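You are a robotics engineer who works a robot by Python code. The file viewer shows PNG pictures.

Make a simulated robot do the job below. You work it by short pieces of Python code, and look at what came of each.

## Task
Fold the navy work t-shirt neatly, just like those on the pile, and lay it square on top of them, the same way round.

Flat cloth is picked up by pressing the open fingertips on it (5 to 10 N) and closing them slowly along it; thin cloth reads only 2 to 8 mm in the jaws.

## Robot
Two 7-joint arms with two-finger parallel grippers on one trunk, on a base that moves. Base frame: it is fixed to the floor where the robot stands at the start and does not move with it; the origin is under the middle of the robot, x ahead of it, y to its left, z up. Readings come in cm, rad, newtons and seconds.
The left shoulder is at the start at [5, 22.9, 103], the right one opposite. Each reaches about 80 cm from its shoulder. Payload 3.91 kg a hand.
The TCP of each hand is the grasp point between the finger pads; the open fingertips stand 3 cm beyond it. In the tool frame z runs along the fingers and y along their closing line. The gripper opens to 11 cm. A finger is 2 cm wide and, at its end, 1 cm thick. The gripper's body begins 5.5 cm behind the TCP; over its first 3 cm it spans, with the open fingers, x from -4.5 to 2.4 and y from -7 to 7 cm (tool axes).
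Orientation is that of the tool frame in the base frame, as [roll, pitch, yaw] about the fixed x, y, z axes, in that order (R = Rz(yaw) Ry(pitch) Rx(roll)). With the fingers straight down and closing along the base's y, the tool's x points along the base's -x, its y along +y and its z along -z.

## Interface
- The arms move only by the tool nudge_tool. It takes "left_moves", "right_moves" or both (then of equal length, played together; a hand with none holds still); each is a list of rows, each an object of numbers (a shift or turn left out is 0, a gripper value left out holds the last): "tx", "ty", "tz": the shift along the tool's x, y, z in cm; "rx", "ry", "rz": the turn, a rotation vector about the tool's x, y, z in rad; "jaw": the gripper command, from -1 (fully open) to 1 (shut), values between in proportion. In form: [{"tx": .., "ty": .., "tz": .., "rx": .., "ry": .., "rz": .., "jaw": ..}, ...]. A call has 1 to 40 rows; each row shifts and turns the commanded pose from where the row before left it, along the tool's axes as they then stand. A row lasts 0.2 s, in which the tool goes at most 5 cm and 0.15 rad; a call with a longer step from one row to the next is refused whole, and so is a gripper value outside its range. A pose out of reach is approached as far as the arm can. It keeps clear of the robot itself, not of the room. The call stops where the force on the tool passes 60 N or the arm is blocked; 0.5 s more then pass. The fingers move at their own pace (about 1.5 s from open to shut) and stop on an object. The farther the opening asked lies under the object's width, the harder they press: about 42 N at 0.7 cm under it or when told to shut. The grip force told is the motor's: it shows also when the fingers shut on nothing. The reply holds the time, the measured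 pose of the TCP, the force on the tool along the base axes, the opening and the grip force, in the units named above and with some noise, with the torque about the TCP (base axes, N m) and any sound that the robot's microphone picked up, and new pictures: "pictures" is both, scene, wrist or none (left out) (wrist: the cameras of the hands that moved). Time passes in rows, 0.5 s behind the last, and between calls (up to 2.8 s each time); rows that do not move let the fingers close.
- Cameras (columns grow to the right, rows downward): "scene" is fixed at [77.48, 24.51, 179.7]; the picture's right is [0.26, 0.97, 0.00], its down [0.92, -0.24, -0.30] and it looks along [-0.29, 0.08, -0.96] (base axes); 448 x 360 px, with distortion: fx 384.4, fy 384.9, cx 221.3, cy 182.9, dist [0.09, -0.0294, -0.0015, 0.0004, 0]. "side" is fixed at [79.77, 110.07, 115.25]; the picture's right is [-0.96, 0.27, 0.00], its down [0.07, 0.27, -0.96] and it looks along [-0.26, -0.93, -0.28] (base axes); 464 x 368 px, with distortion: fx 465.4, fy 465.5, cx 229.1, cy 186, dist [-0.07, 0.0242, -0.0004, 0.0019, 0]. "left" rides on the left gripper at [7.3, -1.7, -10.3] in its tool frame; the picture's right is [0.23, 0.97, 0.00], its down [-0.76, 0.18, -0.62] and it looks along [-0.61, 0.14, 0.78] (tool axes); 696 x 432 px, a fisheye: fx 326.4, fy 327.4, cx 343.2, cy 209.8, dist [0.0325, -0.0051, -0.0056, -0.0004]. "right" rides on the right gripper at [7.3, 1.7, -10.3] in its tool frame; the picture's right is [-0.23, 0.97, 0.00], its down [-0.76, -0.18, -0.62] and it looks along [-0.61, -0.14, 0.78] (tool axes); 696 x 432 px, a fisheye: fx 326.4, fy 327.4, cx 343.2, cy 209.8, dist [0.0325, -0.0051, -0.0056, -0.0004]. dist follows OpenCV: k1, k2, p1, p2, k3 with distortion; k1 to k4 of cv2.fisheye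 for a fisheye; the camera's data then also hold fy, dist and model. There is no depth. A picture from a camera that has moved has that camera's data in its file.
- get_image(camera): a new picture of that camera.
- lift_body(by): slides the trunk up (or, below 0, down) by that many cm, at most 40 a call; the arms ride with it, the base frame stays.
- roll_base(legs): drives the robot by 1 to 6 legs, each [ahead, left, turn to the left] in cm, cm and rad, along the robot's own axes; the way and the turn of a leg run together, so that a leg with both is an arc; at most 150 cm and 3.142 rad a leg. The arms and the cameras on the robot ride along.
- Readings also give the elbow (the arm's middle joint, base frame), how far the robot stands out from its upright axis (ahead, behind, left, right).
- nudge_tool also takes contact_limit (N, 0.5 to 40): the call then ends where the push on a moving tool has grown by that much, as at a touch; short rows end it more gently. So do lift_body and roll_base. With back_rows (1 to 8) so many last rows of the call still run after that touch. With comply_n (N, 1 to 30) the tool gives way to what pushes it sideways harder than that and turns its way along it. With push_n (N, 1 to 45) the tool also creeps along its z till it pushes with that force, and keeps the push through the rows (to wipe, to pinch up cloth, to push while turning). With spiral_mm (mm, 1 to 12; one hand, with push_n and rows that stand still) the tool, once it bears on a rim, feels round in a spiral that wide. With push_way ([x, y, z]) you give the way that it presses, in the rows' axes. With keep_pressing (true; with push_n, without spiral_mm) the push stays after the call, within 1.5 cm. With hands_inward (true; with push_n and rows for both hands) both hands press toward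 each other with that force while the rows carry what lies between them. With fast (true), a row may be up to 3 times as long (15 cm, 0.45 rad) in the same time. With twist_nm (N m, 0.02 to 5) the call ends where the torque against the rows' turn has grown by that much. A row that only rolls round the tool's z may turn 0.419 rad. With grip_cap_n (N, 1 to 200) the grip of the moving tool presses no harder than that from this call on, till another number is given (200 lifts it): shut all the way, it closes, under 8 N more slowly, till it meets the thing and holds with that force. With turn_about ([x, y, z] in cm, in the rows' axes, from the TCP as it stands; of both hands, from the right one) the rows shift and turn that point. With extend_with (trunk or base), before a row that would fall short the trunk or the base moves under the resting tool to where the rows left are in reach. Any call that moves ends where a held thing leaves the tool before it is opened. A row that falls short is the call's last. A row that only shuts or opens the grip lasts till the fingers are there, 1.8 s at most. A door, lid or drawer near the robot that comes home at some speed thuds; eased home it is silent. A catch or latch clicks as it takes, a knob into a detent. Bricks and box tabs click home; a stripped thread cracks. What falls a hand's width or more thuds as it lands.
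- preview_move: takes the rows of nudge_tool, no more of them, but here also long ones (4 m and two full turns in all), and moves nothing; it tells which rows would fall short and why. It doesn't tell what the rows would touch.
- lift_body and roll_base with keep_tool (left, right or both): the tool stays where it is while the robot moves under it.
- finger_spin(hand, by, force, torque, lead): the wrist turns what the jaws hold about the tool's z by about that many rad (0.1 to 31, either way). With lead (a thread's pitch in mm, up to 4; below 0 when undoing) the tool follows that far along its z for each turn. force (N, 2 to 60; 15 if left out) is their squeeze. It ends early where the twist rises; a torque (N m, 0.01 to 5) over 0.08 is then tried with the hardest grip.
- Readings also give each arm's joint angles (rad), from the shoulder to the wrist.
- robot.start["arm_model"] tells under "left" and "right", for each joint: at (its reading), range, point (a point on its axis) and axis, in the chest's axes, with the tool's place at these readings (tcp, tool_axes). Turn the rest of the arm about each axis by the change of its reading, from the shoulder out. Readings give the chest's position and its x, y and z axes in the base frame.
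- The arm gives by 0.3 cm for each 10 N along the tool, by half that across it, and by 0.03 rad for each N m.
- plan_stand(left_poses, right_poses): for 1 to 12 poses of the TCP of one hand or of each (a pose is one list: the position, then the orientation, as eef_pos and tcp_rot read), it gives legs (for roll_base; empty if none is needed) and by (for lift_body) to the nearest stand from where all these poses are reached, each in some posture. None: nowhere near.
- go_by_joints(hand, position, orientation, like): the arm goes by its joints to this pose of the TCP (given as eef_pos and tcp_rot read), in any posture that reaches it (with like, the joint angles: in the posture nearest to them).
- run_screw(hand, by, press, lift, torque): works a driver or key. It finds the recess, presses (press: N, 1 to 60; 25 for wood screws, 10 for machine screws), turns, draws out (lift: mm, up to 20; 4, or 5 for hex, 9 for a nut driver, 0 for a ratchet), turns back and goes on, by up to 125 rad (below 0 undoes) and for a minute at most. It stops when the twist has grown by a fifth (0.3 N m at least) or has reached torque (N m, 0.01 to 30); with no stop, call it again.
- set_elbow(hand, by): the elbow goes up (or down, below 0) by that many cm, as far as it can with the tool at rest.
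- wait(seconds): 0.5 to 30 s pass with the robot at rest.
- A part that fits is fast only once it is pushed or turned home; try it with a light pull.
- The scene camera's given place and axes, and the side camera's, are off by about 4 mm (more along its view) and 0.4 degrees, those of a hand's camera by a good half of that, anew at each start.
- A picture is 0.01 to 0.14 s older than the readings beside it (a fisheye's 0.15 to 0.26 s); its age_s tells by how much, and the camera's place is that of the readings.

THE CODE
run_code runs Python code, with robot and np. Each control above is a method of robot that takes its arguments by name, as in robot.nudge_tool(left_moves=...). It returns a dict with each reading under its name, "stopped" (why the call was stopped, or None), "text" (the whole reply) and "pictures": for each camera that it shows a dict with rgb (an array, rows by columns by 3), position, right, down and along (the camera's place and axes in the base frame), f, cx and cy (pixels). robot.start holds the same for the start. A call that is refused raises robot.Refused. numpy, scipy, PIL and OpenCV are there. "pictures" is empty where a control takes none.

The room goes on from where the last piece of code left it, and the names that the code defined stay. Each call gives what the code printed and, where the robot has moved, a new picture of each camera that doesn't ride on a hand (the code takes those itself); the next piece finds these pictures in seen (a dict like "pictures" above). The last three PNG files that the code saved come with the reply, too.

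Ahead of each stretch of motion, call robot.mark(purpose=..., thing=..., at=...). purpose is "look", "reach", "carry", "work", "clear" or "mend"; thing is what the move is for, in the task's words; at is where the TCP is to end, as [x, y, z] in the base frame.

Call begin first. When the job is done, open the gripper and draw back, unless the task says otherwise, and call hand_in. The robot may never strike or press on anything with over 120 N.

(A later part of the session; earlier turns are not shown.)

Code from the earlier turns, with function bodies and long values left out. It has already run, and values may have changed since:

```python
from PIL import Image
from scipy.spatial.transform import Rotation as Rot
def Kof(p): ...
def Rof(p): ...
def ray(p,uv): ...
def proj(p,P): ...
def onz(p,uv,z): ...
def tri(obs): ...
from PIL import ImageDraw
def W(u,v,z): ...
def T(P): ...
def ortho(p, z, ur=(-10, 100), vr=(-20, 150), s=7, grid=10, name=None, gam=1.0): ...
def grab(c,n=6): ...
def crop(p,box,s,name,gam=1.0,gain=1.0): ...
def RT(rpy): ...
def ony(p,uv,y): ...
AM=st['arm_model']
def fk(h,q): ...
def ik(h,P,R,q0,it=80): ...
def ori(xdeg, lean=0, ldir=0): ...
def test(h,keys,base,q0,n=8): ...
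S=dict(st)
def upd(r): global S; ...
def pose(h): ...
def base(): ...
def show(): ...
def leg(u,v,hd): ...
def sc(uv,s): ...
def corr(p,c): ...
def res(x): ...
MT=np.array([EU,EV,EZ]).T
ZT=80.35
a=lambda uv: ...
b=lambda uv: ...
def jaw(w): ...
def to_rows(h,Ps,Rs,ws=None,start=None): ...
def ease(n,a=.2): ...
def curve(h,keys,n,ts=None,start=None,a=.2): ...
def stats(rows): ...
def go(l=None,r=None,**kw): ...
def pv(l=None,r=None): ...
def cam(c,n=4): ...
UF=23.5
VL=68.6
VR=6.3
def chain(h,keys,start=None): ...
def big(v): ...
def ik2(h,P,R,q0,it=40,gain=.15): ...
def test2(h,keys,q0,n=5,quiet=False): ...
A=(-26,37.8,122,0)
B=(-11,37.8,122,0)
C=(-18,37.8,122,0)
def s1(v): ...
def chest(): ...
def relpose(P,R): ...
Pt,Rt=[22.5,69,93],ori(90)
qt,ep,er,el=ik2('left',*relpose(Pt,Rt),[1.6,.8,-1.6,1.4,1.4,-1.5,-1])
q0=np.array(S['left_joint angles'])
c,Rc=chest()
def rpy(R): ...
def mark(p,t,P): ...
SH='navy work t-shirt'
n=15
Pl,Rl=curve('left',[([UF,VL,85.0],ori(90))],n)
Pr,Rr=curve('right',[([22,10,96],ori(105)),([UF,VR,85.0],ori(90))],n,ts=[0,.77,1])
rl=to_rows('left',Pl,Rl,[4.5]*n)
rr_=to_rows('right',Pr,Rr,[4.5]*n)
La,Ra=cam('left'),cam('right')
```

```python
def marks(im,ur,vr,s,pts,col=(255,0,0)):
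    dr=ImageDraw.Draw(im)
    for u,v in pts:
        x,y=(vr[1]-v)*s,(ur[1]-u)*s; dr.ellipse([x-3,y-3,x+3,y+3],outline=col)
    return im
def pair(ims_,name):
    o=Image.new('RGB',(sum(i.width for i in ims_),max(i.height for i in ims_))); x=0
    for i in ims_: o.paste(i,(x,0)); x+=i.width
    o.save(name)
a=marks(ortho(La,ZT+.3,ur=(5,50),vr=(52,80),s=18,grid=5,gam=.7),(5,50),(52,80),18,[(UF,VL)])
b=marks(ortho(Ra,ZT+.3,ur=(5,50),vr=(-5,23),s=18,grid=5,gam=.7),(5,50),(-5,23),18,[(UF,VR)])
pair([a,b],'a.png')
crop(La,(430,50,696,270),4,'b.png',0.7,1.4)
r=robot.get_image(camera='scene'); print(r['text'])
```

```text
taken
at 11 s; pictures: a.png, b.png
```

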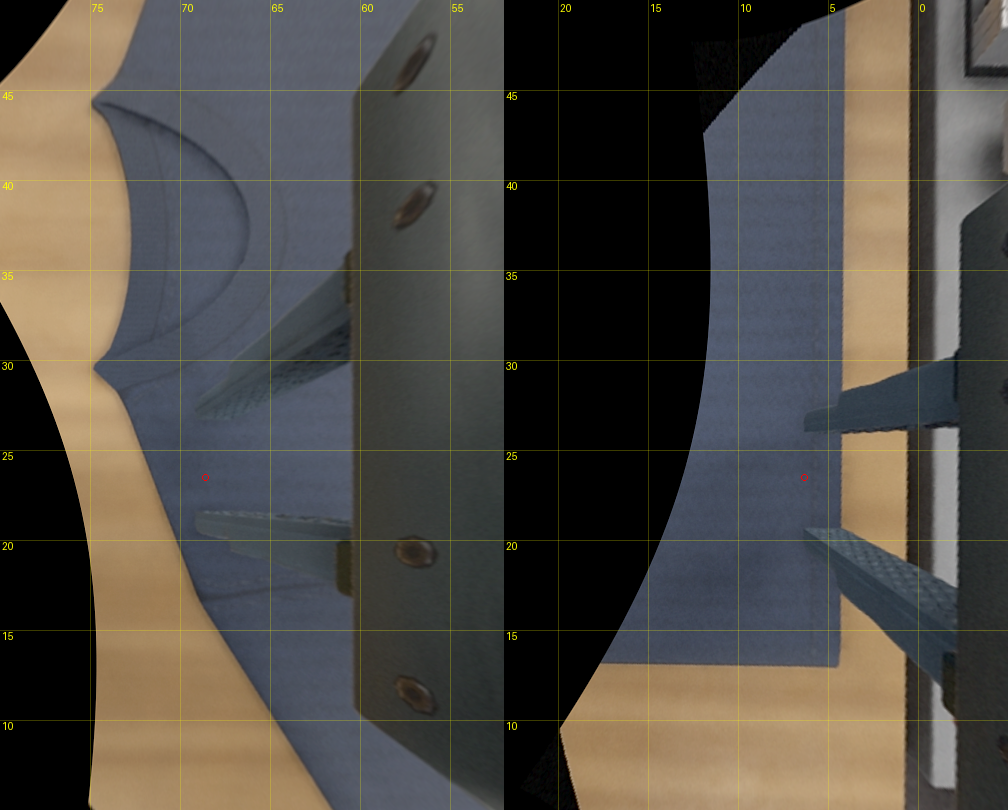

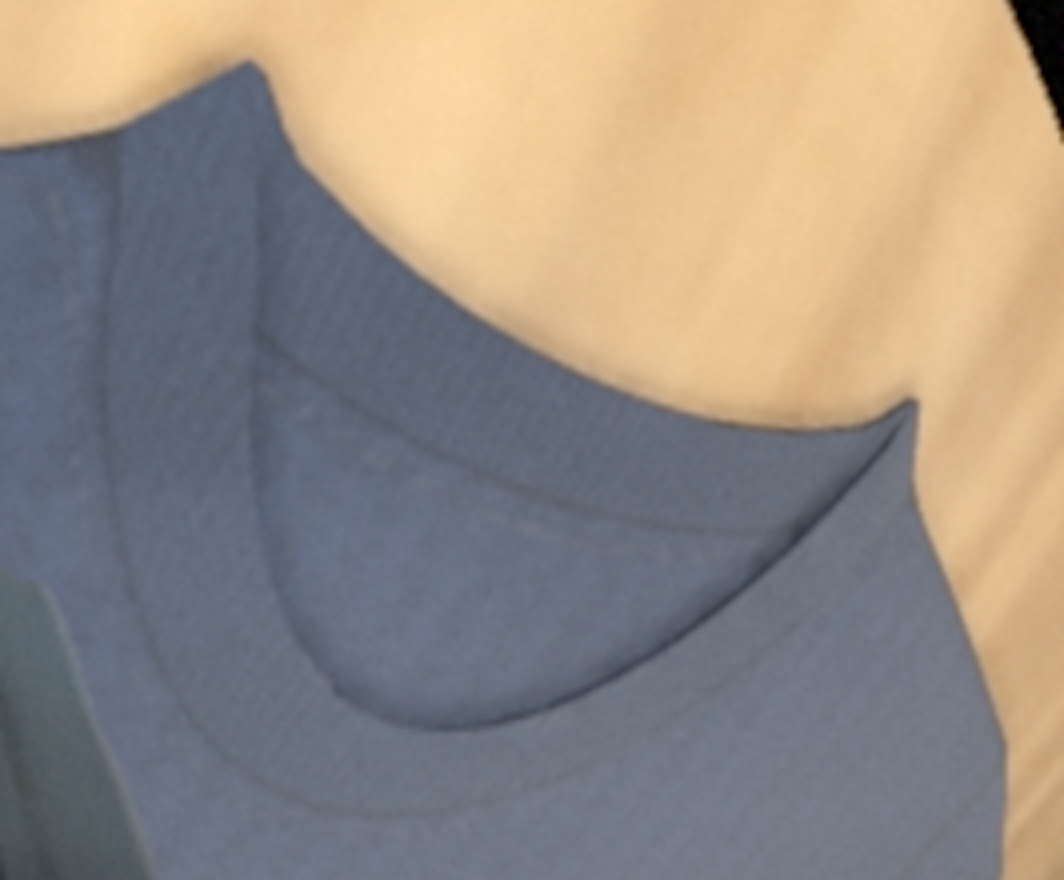

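```python
mark('reach',SH,[UF,VL,83.2])
rows=[dict(tz=.6),dict(tz=.5)]+[dict()]*8
r=go(rows,rows,push_n=8)
```

```text
t 13.1 stopped None base [-2.6157e+01  3.7838e+01  4.0000e-03] chest z 103.08
  left [23.51 68.51 83.44] x [0. 1. 0.] z [ 0.01  0.   -1.  ] w 4.54 g 0.0 F [0.4 0.4 7.4] elb [ -2.  85. 104.] q [ 1.61  0.96 -1.65  1.62  1.59 -1.52 -0.92]
  right [23.48  6.22 82.94] x [-0.  1. -0.] z [ 0. -0. -1.] w 4.48 g 0.4 F [ 4.  -3.4  7.2] elb [ -1.  -9. 108.] q [ 1.89  0.95 -2.05  1.63 -1.4   1.35 -0.95]
['left_mean force: [0.52, 0.29, 5.88]', 'right_mean force: [4.83, -1.84, 6.68]', "left joints allow a turn about the tool's z of: [2.094, -3.84]", "right joints allow a turn about the tool's z of: [4.014, -1.92]"]
at 13 s; pictures: scene, side
```

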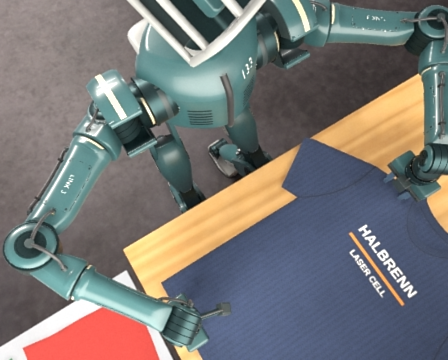

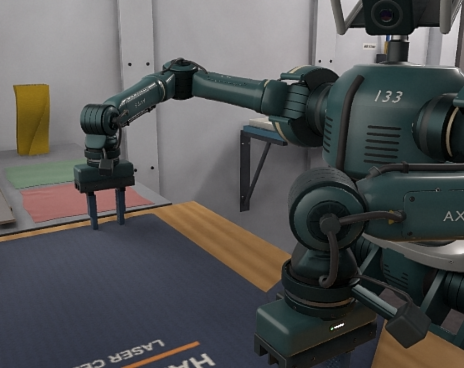

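```python
mark('work',SH,[UF,VL,83.3])
def closing(w0,step=.5):
    ws=list(np.arange(w0-step,0.4,-step))+[0]
    return [dict(jaw=jaw(w)) for w in ws]+[dict()]
rows=closing(4.5)
r=go(rows,rows,push_n=8)
La,Ra=cam('left'),cam('right')
crop(La,(150,20,600,300),2.5,'a.png',0.7,1.4); crop(Ra,(150,20,600,300),2.5,'b.png',0.7,1.4)
```

```text
t 16.8 stopped stopped in row 8 (left hand): the held thing left the tool; the commanded pose is now the measured one base [-2.6157e+01  3.7838e+01  4.0000e-03] chest z 103.06
  left [23.57 68.43 83.49] x [-0.  1. -0.] z [ 0.01 -0.   -1.  ] w 0.59 g 1.8 F [ 0.2 -0.5  2.8] elb [ -2.  85. 104.] q [ 1.61  0.96 -1.64  1.62  1.59 -1.52 -0.92]
  right [23.52  6.29 83.  ] x [ 0.  1. -0.] z [ 0.01 -0.   -1.  ] w 0.5 g 9.9 F [ 4.5 -1.6  1.6] elb [ -1.  -9. 108.] q [ 1.89  0.96 -2.04  1.63 -1.4   1.34 -0.94]
['left_mean force: [1.45, -0.3, 7.93]', 'right_mean force: [4.84, -0.63, 7.99]', "left joints allow a turn about the tool's z of: [2.094, -3.84]", "right joints allow a turn about the tool's z of: [4.014, -1.92]", 'stopped in row 8 (left hand): the held thing left the tool; the commanded pose is now the measured one']
at 17 s; pictures: scene, side, a.png, b.png
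```

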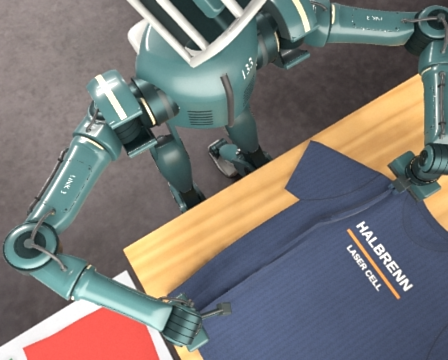

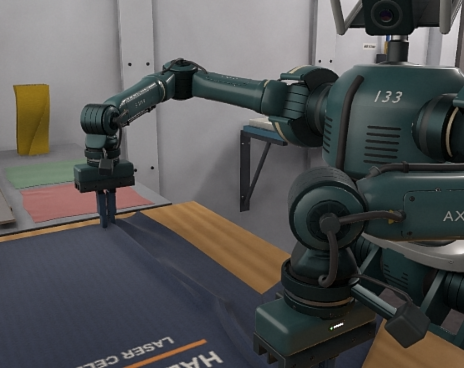

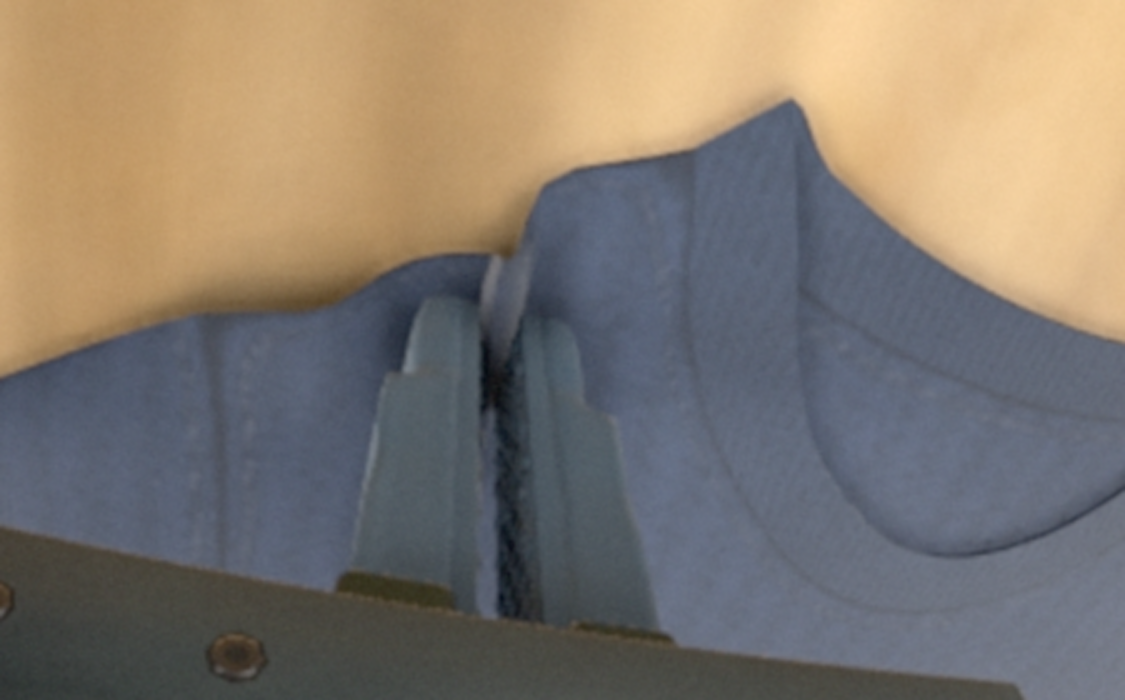

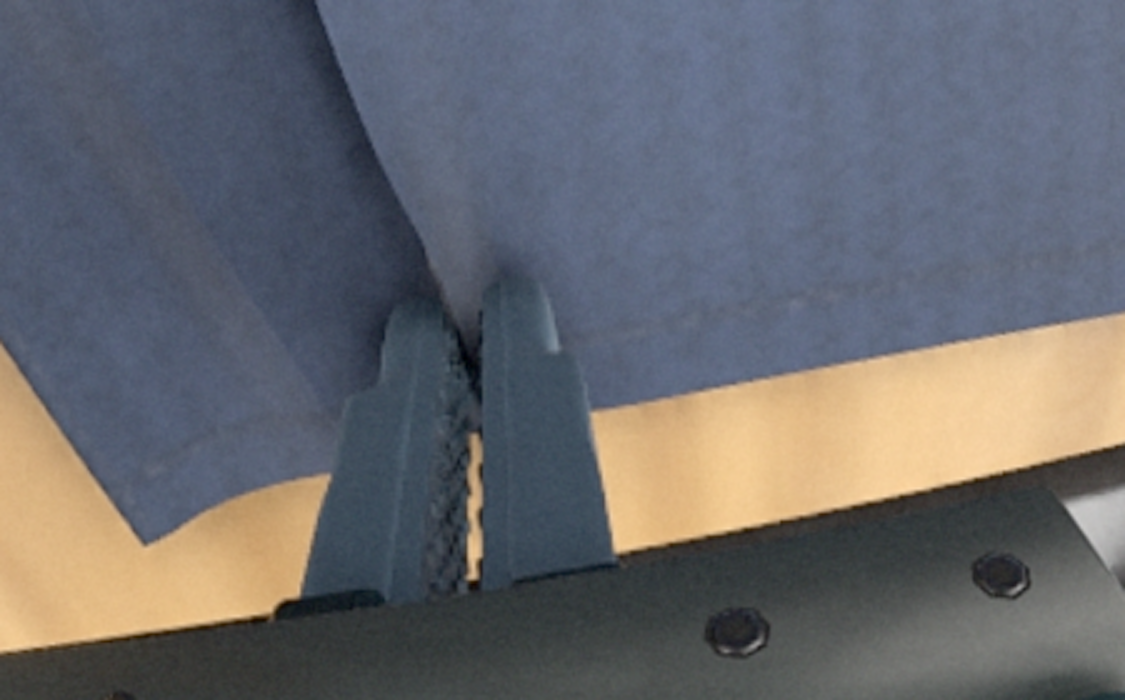

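```python
rows=[dict(jaw=1),dict(),dict()]
r=go(rows,rows)
print('---')
n=6
Pl,Rl=curve('left',[([22.5,VL,95],ori(90))],n); Pr,Rr=curve('right',[([22.5,VR,94.6],ori(90))],n)
if S['left_width']>0.12 and S['right_width']>0.12:
    mark('work',SH,[22.5,VL,95])
    go(to_rows('left',Pl,Rl),to_rows('right',Pr,Rr))
La,Ra=cam('left'),cam('right')
crop(La,(0,0,696,330),1.8,'a.png',0.7,1.4); crop(Ra,(0,0,696,330),1.8,'b.png',0.7,1.4)
crop(cam('side'),(0,100,464,368),2.6,'c.png',0.7,1.3)
```

```text
t 17.9 stopped None base [-2.6157e+01  3.7838e+01  4.0000e-03] chest z 103.08
  left [23.57 68.42 83.49] x [-0.  1. -0.] z [ 0.01 -0.   -1.  ] w 0.36 g 34.1 F [ 0.6 -1.   3. ] elb [ -2.  85. 104.] q [ 1.61  0.96 -1.64  1.63  1.59 -1.52 -0.92]
  right [23.49  6.3  83.  ] x [ 0.  1. -0.] z [ 0.01 -0.   -1.  ] w 0.39 g 42.0 F [ 4.7 -1.6  1.4] elb [ -2.  -9. 108.] q [ 1.89  0.96 -2.04  1.64 -1.4   1.34 -0.94]
['left_mean force: [0.73, -0.64, 2.94]', 'right_mean force: [5.12, -0.27, 1.51]', "left joints allow a turn about the tool's z of: [2.094, -3.84]", "right joints allow a turn about the tool's z of: [4.014, -1.92]"]
---
t 19.7 stopped None base [-2.6157e+01  3.7838e+01  4.0000e-03] chest z 103.17
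  left [22.52 68.65 94.92] x [0. 1. 0.] z [ 0. -0. -1.] w 0.36 g 33.9 F [ 0.5 -1.3  0.4] elb [ -2.  85. 108.] q [ 1.8   0.96 -1.56  1.61  1.71 -1.77 -0.92]
  right [22.55  6.31 94.43] x [-0.  1. -0.] z [-0. -0. -1.] w 0.36 g 41.6 F [ 5.3 -1.2 -1.1] elb [ -3.  -9. 112.] q [ 2.09  0.96 -1.96  1.62 -1.28  1.6  -0.96]
["left joints allow a turn about the tool's z of: [2.094, -3.84]", "right joints allow a turn about the tool's z of: [4.014, -1.92]"]
at 20 s; pictures: scene, side, a.png, b.png, c.png
```

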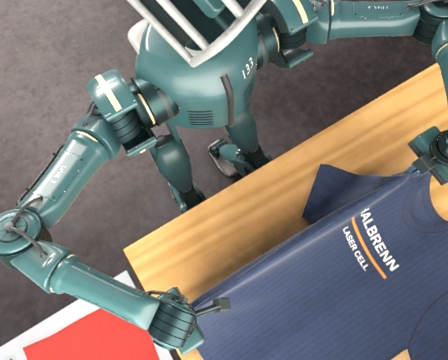

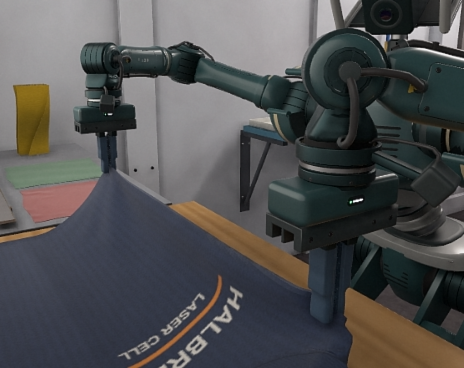

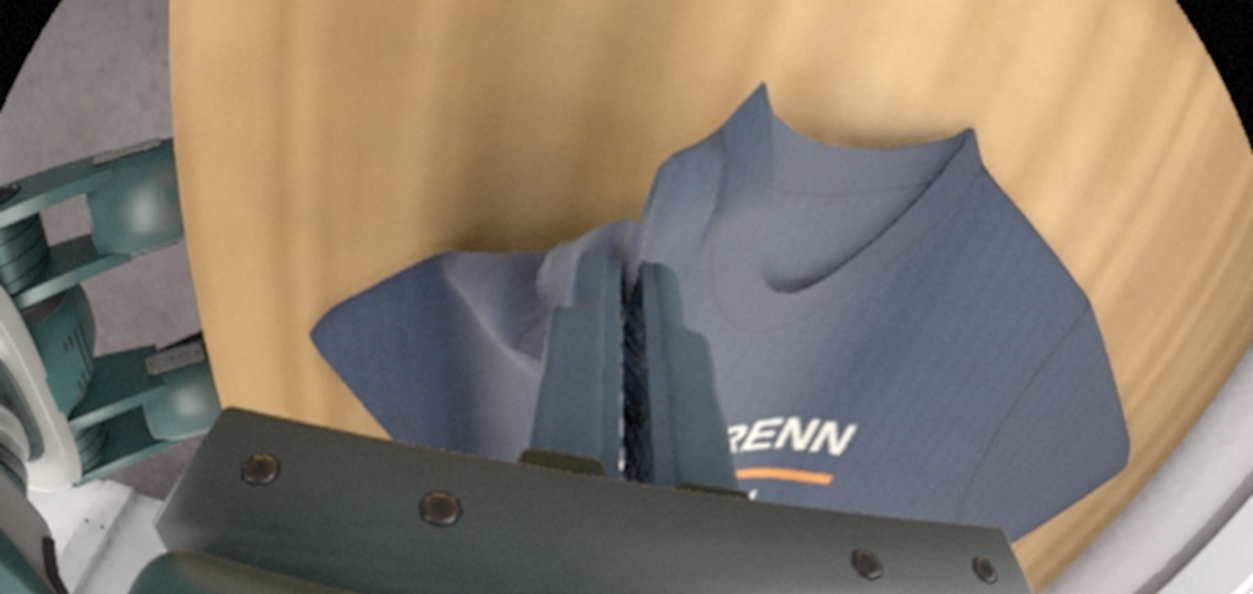

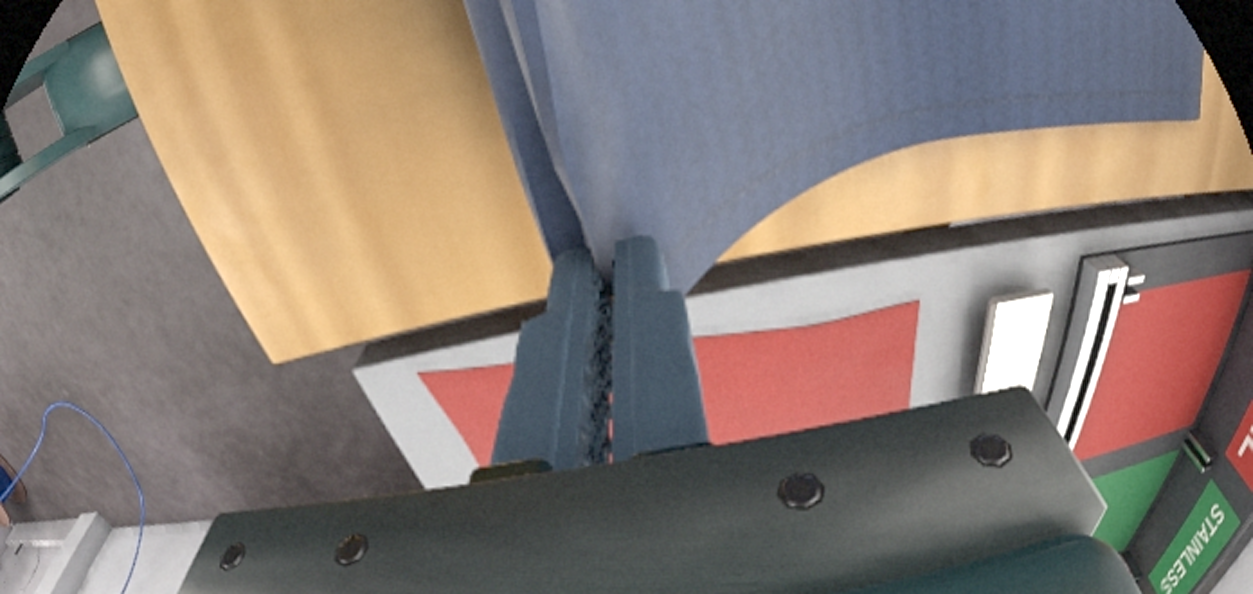

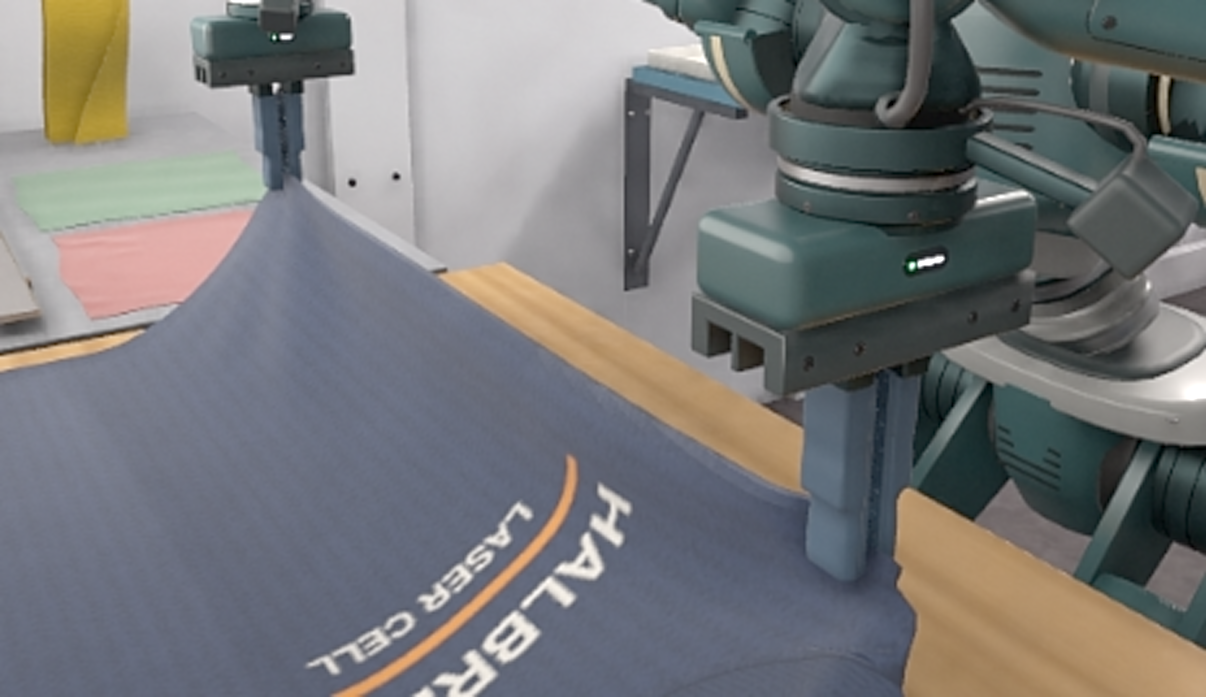

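```python
mark('work',SH,[22.5,VL,114])
r=upd(robot.lift_body(by=19)); show()
VL2,VR2=VL+.4,VR-.4
n=16
def up(v,dz): return [([12,v,127+dz],ori(90,18,0)),([-2,v,137+dz],ori(90,35,0))]
Pl,Rl=curve('left',up(VL2,0),n,a=.35); Pr,Rr=curve('right',up(VR2,-.4),n,a=.35)
rl=to_rows('left',Pl,Rl); rr_=to_rows('right',Pr,Rr); print(stats(rl),stats(rr_)); pv(rl,rr_)
```

```text
t 23.3 stopped None base [-2.6157e+01  3.7838e+01  4.0000e-03] chest z 122.07
  left [ 22.45  68.63 113.79] x [0. 1. 0.] z [ 0. -0. -1.] w 0.36 g 34.4 F [ 0.7 -0.8  0.2] elb [ -2.  85. 127.] q [ 1.81  0.96 -1.56  1.61  1.72 -1.77 -0.92]
  right [ 22.58   6.3  113.34] x [-0.  1. -0.] z [-0. -0. -1.] w 0.36 g 41.9 F [ 4.9 -1.  -1. ] elb [ -3.  -9. 131.] q [ 2.09  0.96 -1.96  1.62 -1.28  1.6  -0.96]
(np.float64(2.85), np.float64(0.053)) (np.float64(2.86), np.float64(0.053))
right hand would fall short: row 16 (row 16: joint 1, 6 at its end (1 is at the shoulder); short by 0.6 cm and 0.0 rad; another posture of the arm reaches the last pose; with extend_with the robot looks for a place from which the rows are in reach)
at 23 s; pictures: scene, side
```

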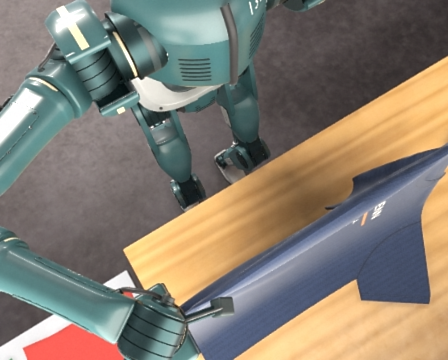

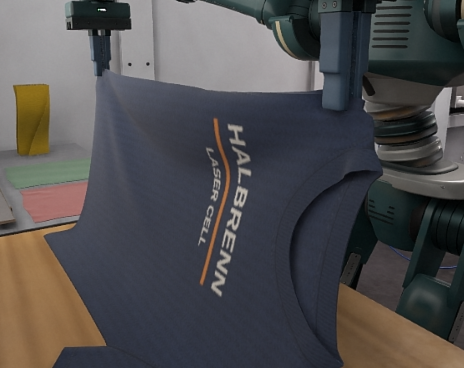

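```python
def up(v,dz): return [([12,v,127+dz],ori(90,21,0)),([-1.5,v,136+dz],ori(90,42,0))]
Pl,Rl=curve('left',up(VL2,0),n,a=.4); Pr,Rr=curve('right',up(VR2,-.4),n,a=.4)
rl=to_rows('left',Pl,Rl); rr_=to_rows('right',Pr,Rr)
t=robot.preview_move(left_moves=rl,right_moves=rr_)['text']; print(t)
if 'every row' in t:
    mark('work',SH,[-1.5,VL2,136])
    go(rl,rr_)
    La,Ra=cam('left'),cam('right')
    crop(La,(0,0,696,330),1.8,'a.png',0.7,1.4); crop(Ra,(0,0,696,330),1.8,'b.png',0.7,1.4)
    crop(cam('side'),(0,0,464,368),2.2,'c.png',0.7,1.3)
```

```text
every row is in reach
t 27.6 stopped None base [-2.6157e+01  3.7838e+01  4.0000e-03] chest z 122.1
  left [ -1.45  69.   136.18] x [0. 1. 0.] z [ 0.67 -0.   -0.75] w 0.36 g 33.7 F [ 0.4 -1.4 -0.4] elb [-17.  91. 130.] q [ 2.56  1.35 -1.19  2.24  2.05 -2.01 -0.57]
  right [ -1.53   5.9  135.69] x [-0.  1.  0.] z [ 0.66  0.   -0.75] w 0.36 g 42.5 F [ 4.6 -1.1 -1.4] elb [-18. -15. 129.] q [ 2.72  1.4  -1.35  2.25 -1.08  2.   -0.6 ]
["left joints allow a turn about the tool's z of: [2.443, -3.491]", "right joints allow a turn about the tool's z of: [3.491, -2.269]"]
at 28 s; pictures: scene, side, a.png, b.png, c.png
```

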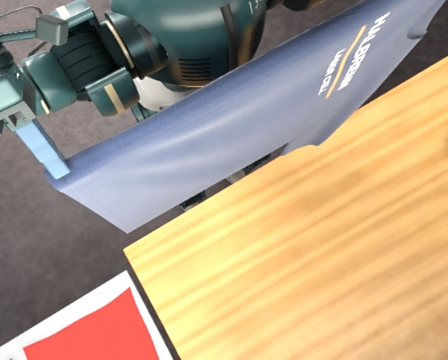

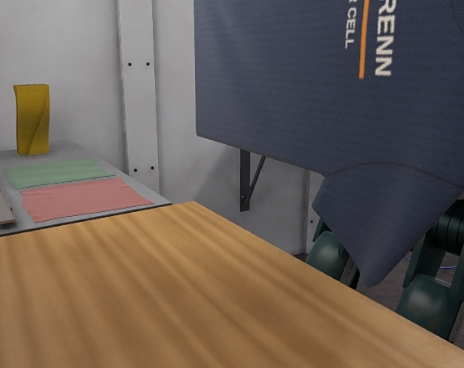

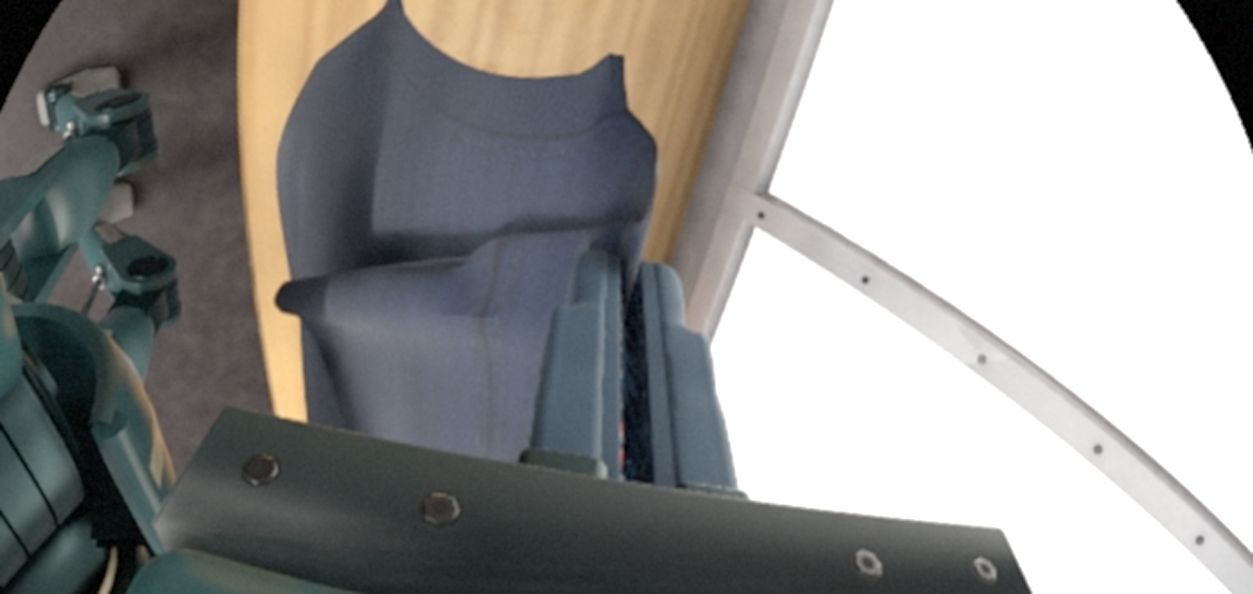

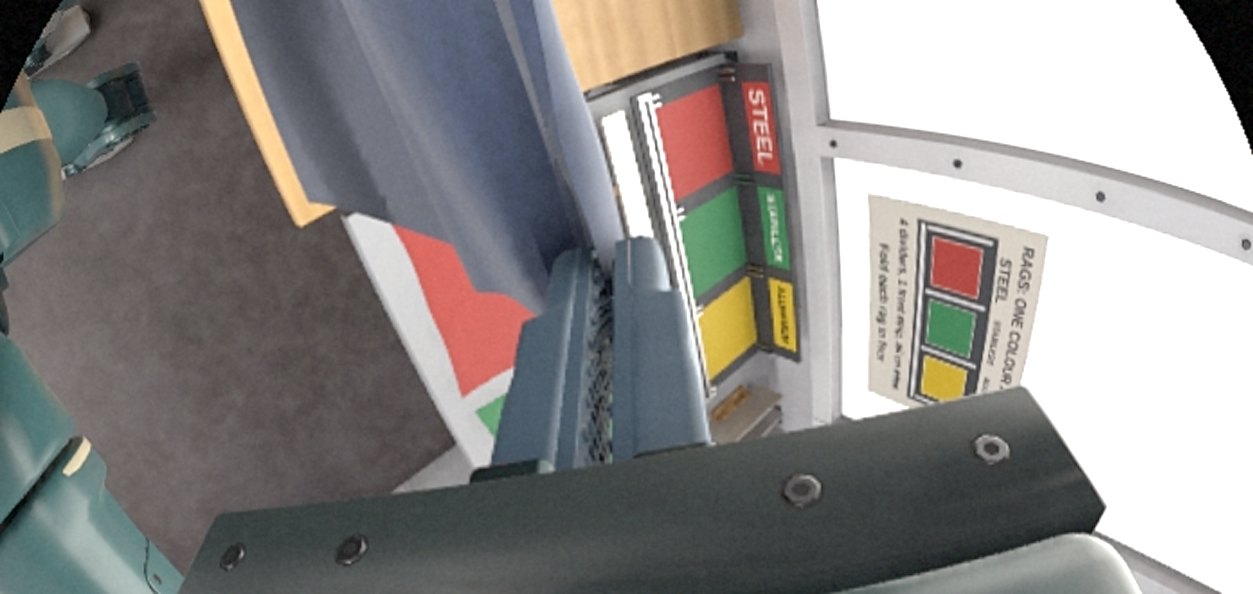

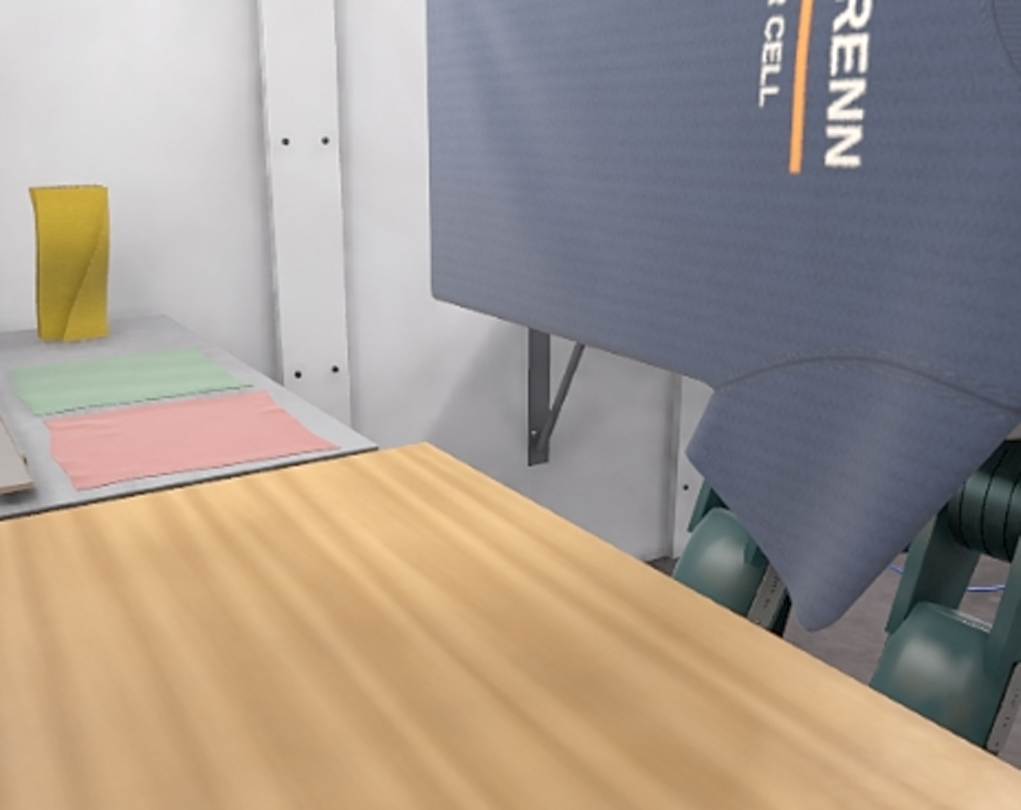

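```python
Sc,Dc=cam('scene'),cam('side')
X,e=tri([(Sc,(319,146)),(Dc,(371,286))]); print('tip',T(X).round(1),e)
X,e=tri([(Sc,(128,232)),(Dc,(196.5,135))]); print('hem corner',T(X).round(1),e)
def F2T(u,v,z,lean,ld=0,xd=90):
    R=ori(xd,lean,ld); return (np.array([u,v,z])-3*R[:,2],R)
def down(v,dz): return [F2T(4.5,v,128.5+dz,34),F2T(13.5,v,120+dz,20),F2T(30,v,103+dz,0)]
n=22
Pl,Rl=curve('left',down(VL2,0),n,a=.25); Pr,Rr=curve('right',down(VR2,-.4),n,a=.25)
rl=to_rows('left',Pl,Rl); rr_=to_rows('right',Pr,Rr); print(stats(rl),stats(rr_))
t=robot.preview_move(left_moves=rl,right_moves=rr_)['text']; print(t)
if 'every row' in t:
    mark('work',SH,Pl[-1])
    go(rl,rr_)
    La,Ra=cam('left'),cam('right')
    crop(La,(0,0,696,330),1.8,'a.png',0.7,1.4); crop(Ra,(0,0,696,330),1.8,'b.png',0.7,1.4)
    crop(cam('scene'),(0,0,448,360),2.4,'c.png',0.9,1.1)
```

```text
tip [ 3.8 57.6 84.2] [array([ 0.2, -1.4]), array([-2.7,  0.9])]
hem corner [ 1.5  5.  97.3] [array([0. , 0.4]), array([ 0.4, -0.1])]
(np.float64(2.43), np.float64(0.047)) (np.float64(2.43), np.float64(0.047))
every row is in reach
t 33.5 stopped None base [-2.6157e+01  3.7838e+01  4.0000e-03] chest z 122.05
  left [ 30.08  69.05 106.05] x [-0.  1. -0.] z [ 0. -0. -1.] w 0.34 g 33.4 F [ 0.4 -1.8  0.2] elb [  2.  81. 125.] q [ 1.72  0.78 -1.73  1.27  1.69 -1.55 -1.09]
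  right [ 30.19   5.77 105.79] x [-0.  1. -0.] z [ 0.01 -0.   -1.  ] w 0.36 g 42.0 F [ 5.2 -0.5 -0.8] elb [  2.  -6. 126.] q [ 1.78  0.8  -1.84  1.29 -1.41  1.5  -1.1 ]
["left joints allow a turn about the tool's z of: [1.92, -4.014]", "right joints allow a turn about the tool's z of: [4.189, -1.92]"]
at 34 s; pictures: scene, side, a.png, b.png, c.png
```

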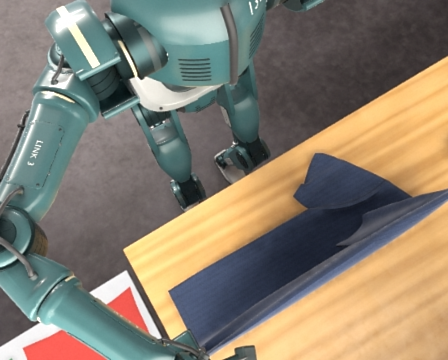

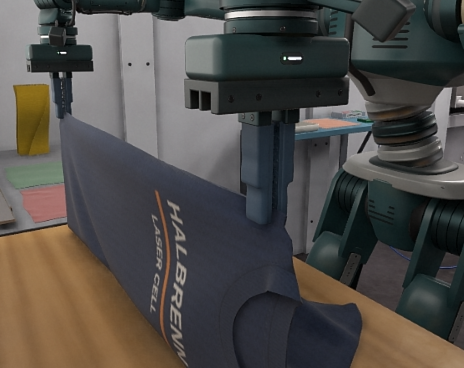

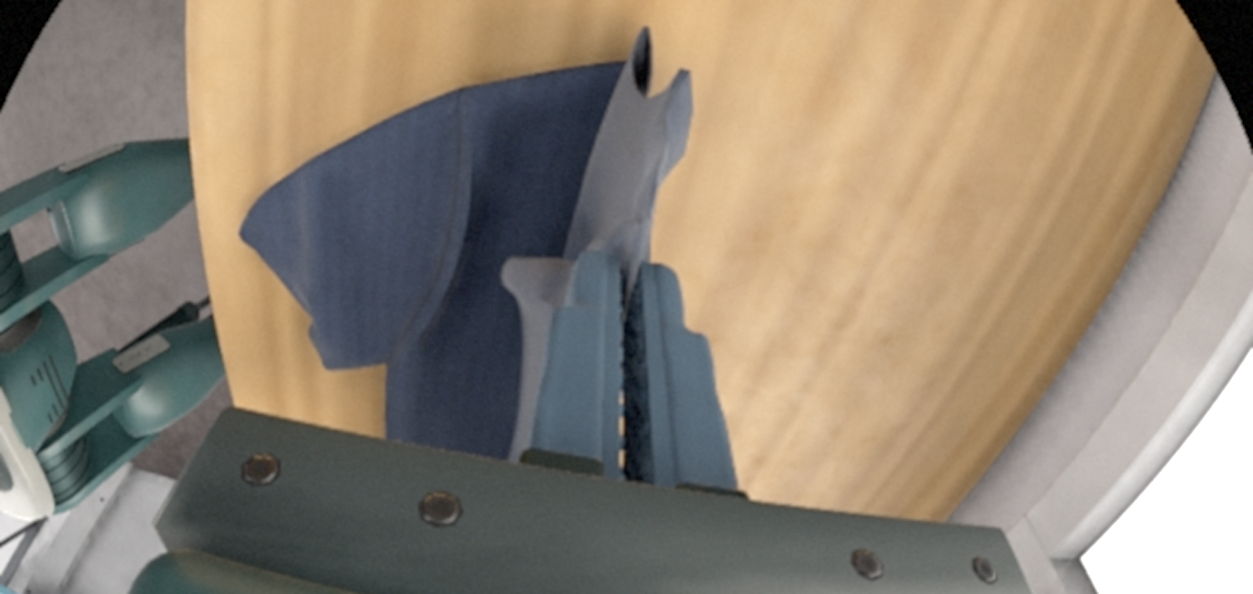

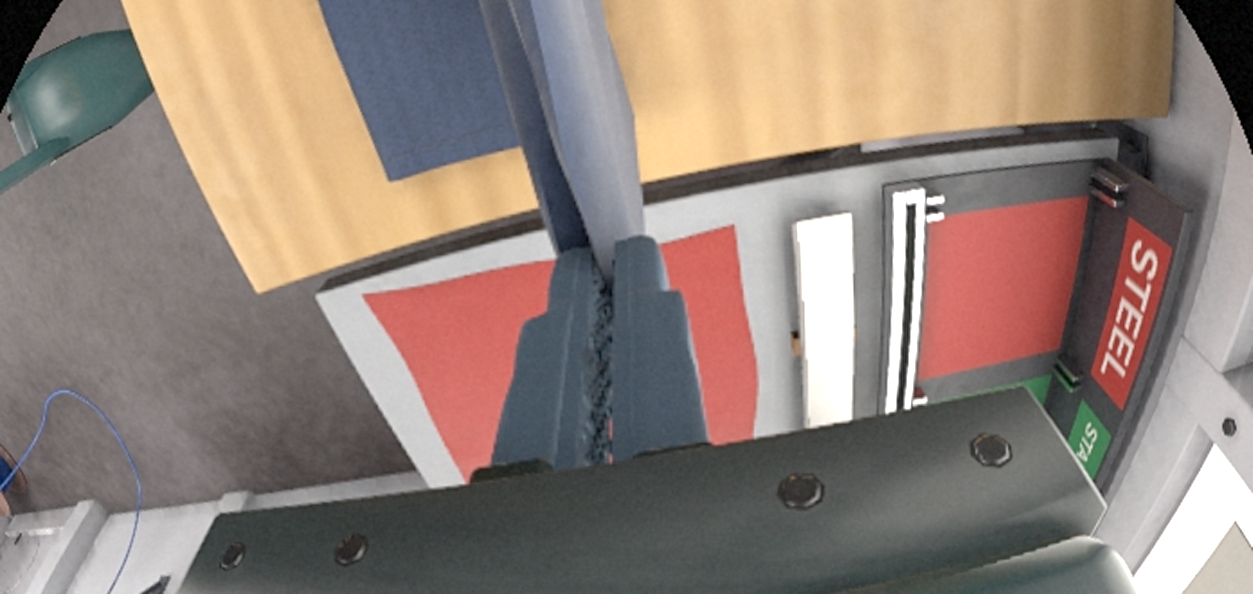

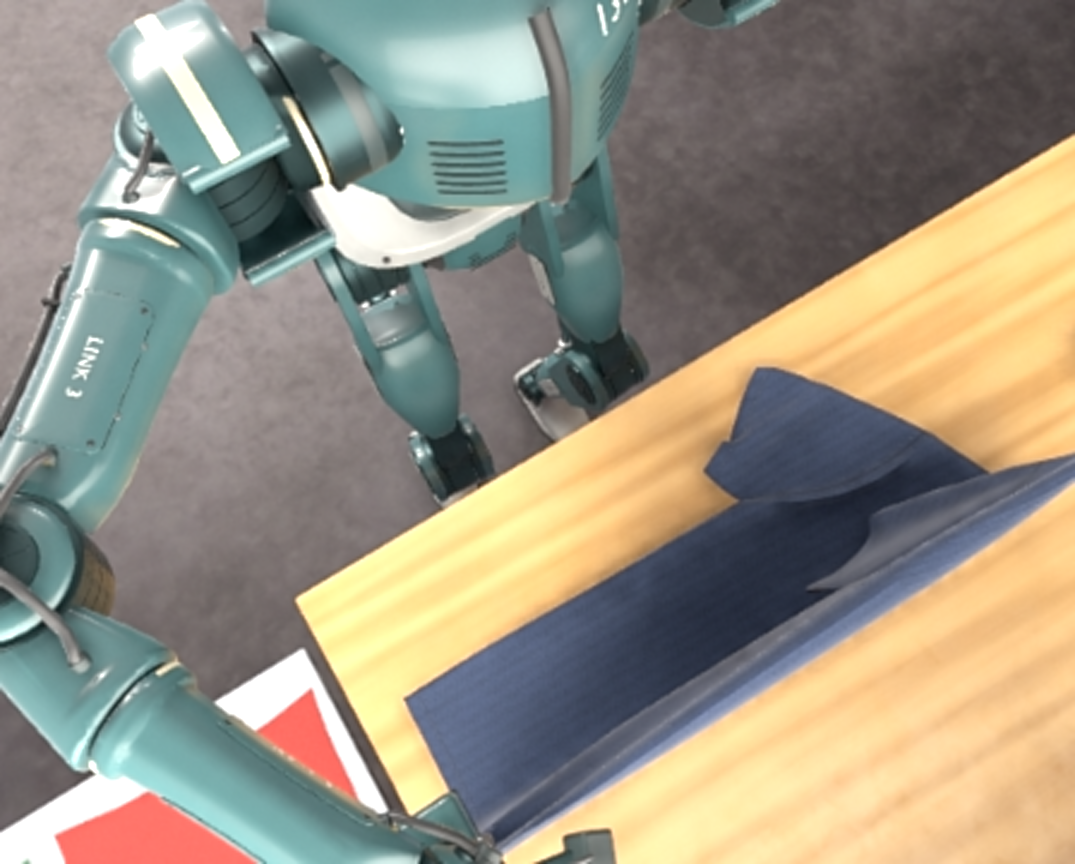

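```python
ZT=80.15
Sc,Dc=cam('scene'),cam('side')
pair([ortho(Sc,ZT+.3,ur=(-5,45),vr=(-3,80),s=8,grid=5,gam=.8),ortho(La,ZT+.3,ur=(-5,45),vr=(35,85),s=8,grid=5,gam=.7)],'a.png')
def onv(p,uv,v):
    d=ray(p,uv)@MT; o=T(p['position']); return o+d*((v-o[1])/d[:,1])[:,None]
crop(Dc,(280,130,464,368),4,'b.png',.7,1.3)
print(onv(Dc,[(340,185),(328,215),(318,235),(312,250)],37.8-12).round(1)); print(onv(Dc,[(440,225),(415,268),(405,290),(402,305)],37.8+12).round(1))
```

```text
[[-22.5  25.8  86.9]
 [-19.4  25.8  80.5]
 [-16.8  25.8  76.4]
 [-15.2  25.8  73.2]]
[[-23.9  49.8  84.9]
 [-17.9  49.8  78. ]
 [-15.8  49.8  74.2]
 [-15.4  49.8  71.3]]
at 35 s; pictures: a.png, b.png
```

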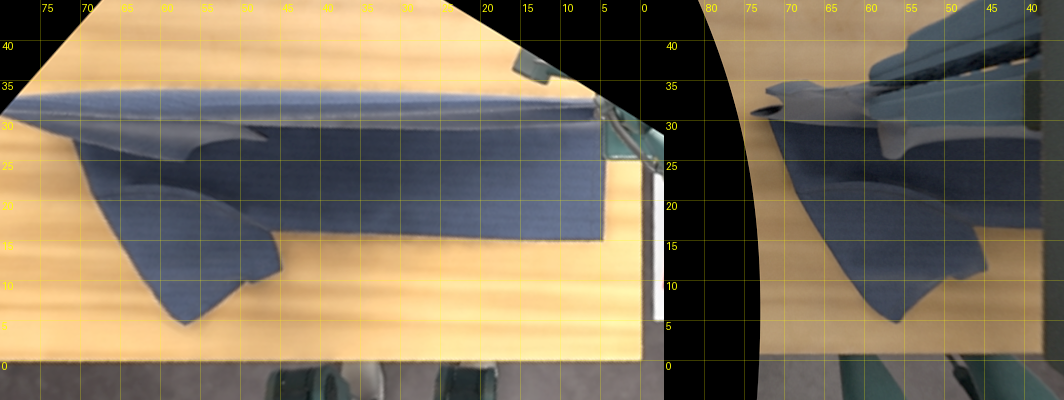

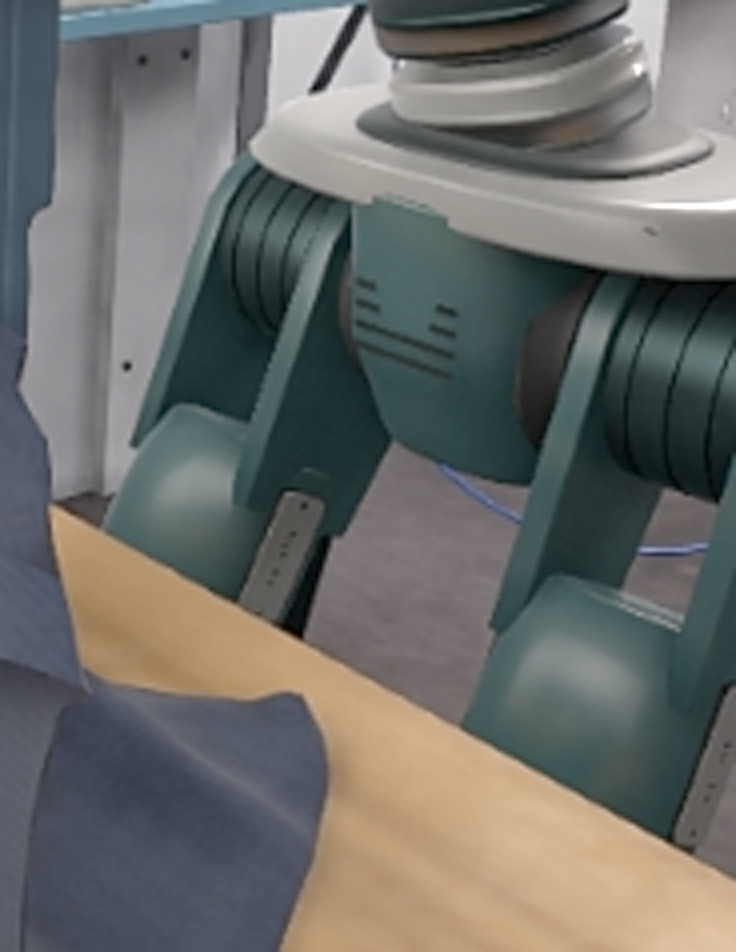

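```python
mark('work',SH,pose('left')[0])
r=upd(robot.roll_base(legs=[leg(-12.7,37.8,0)],keep_tool='both')); show()
def down2(v,dz): return [F2T(41,v,93+dz,6),F2T(49,v,85+dz,13),F2T(52.3,v,81.6+dz,15)]
n=15
Pl,Rl=curve('left',down2(VL2,0),n,a=.3); Pr,Rr=curve('right',down2(VR2,-.4),n,a=.3)
rl=to_rows('left',Pl,Rl); rr_=to_rows('right',Pr,Rr); print(stats(rl),stats(rr_))
t=robot.preview_move(left_moves=rl,right_moves=rr_)['text']; print(t)
```

```text
t 37.8 stopped None base [-1.2206e+01  3.7871e+01  4.0000e-03] chest z 122.04
  left [ 30.02  69.1  106.  ] x [-0.01  1.    0.  ] z [ 0.  0. -1.] w 0.34 g 33.1 F [ 0.5 -2.1  0.3] elb [  7.  88. 125.] q [ 1.78  1.15 -1.74  1.92  1.66 -1.57 -0.81]
  right [ 30.25   5.83 105.85] x [-0.  1. -0.] z [ 0.01 -0.   -1.  ] w 0.36 g 41.7 F [ 5.3 -0.5 -0.8] elb [  7. -13. 126.] q [ 1.89  1.16 -1.86  1.92 -1.46  1.52 -0.83]
(np.float64(2.59), np.float64(0.028)) (np.float64(2.59), np.float64(0.028))
every row is in reach
at 38 s; pictures: scene, side
```

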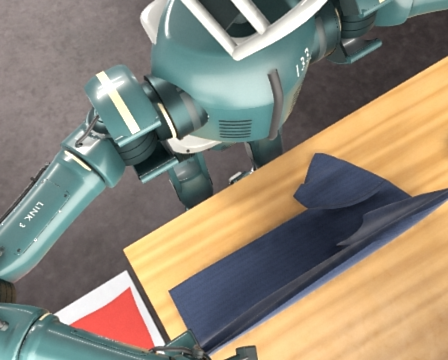

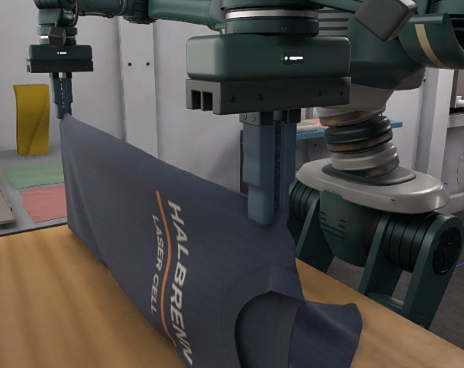

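```python
mark('work',SH,Pl[-1])
go(rl,rr_)
La,Ra=cam('left'),cam('right'); Sc,Dc=cam('scene'),cam('side')
crop(La,(0,0,696,330),1.8,'a.png',0.7,1.4); crop(Ra,(0,0,696,330),1.8,'b.png',0.7,1.4)
ortho(Sc,ZT+.3,ur=(-5,65),vr=(-3,80),s=12,grid=5,gam=.8,name='c.png')
```

```text
t 41.3 stopped None base [-1.2215e+01  3.7874e+01  4.0000e-03] chest z 121.85
  left [51.46 68.92 84.54] x [ 0.  1. -0.] z [ 0.26 -0.   -0.97] w 0.34 g 33.3 F [ 0.1 -1.2  1.2] elb [ 19.  75. 114.] q [ 1.29  0.53 -1.73  0.81  1.52 -0.94 -1.25]
  right [51.43  5.91 84.12] x [-0.  1. -0.] z [ 0.26 -0.   -0.97] w 0.36 g 42.0 F [ 4.6 -1.1 -0.5] elb [ 20.   1. 115.] q [ 1.33  0.54 -1.85  0.8  -1.52  0.89 -1.26]
["left joints allow a turn about the tool's z of: [1.745, -4.189]", "right joints allow a turn about the tool's z of: [4.189, -1.745]"]
at 41 s; pictures: scene, side, a.png, b.png, c.png
```

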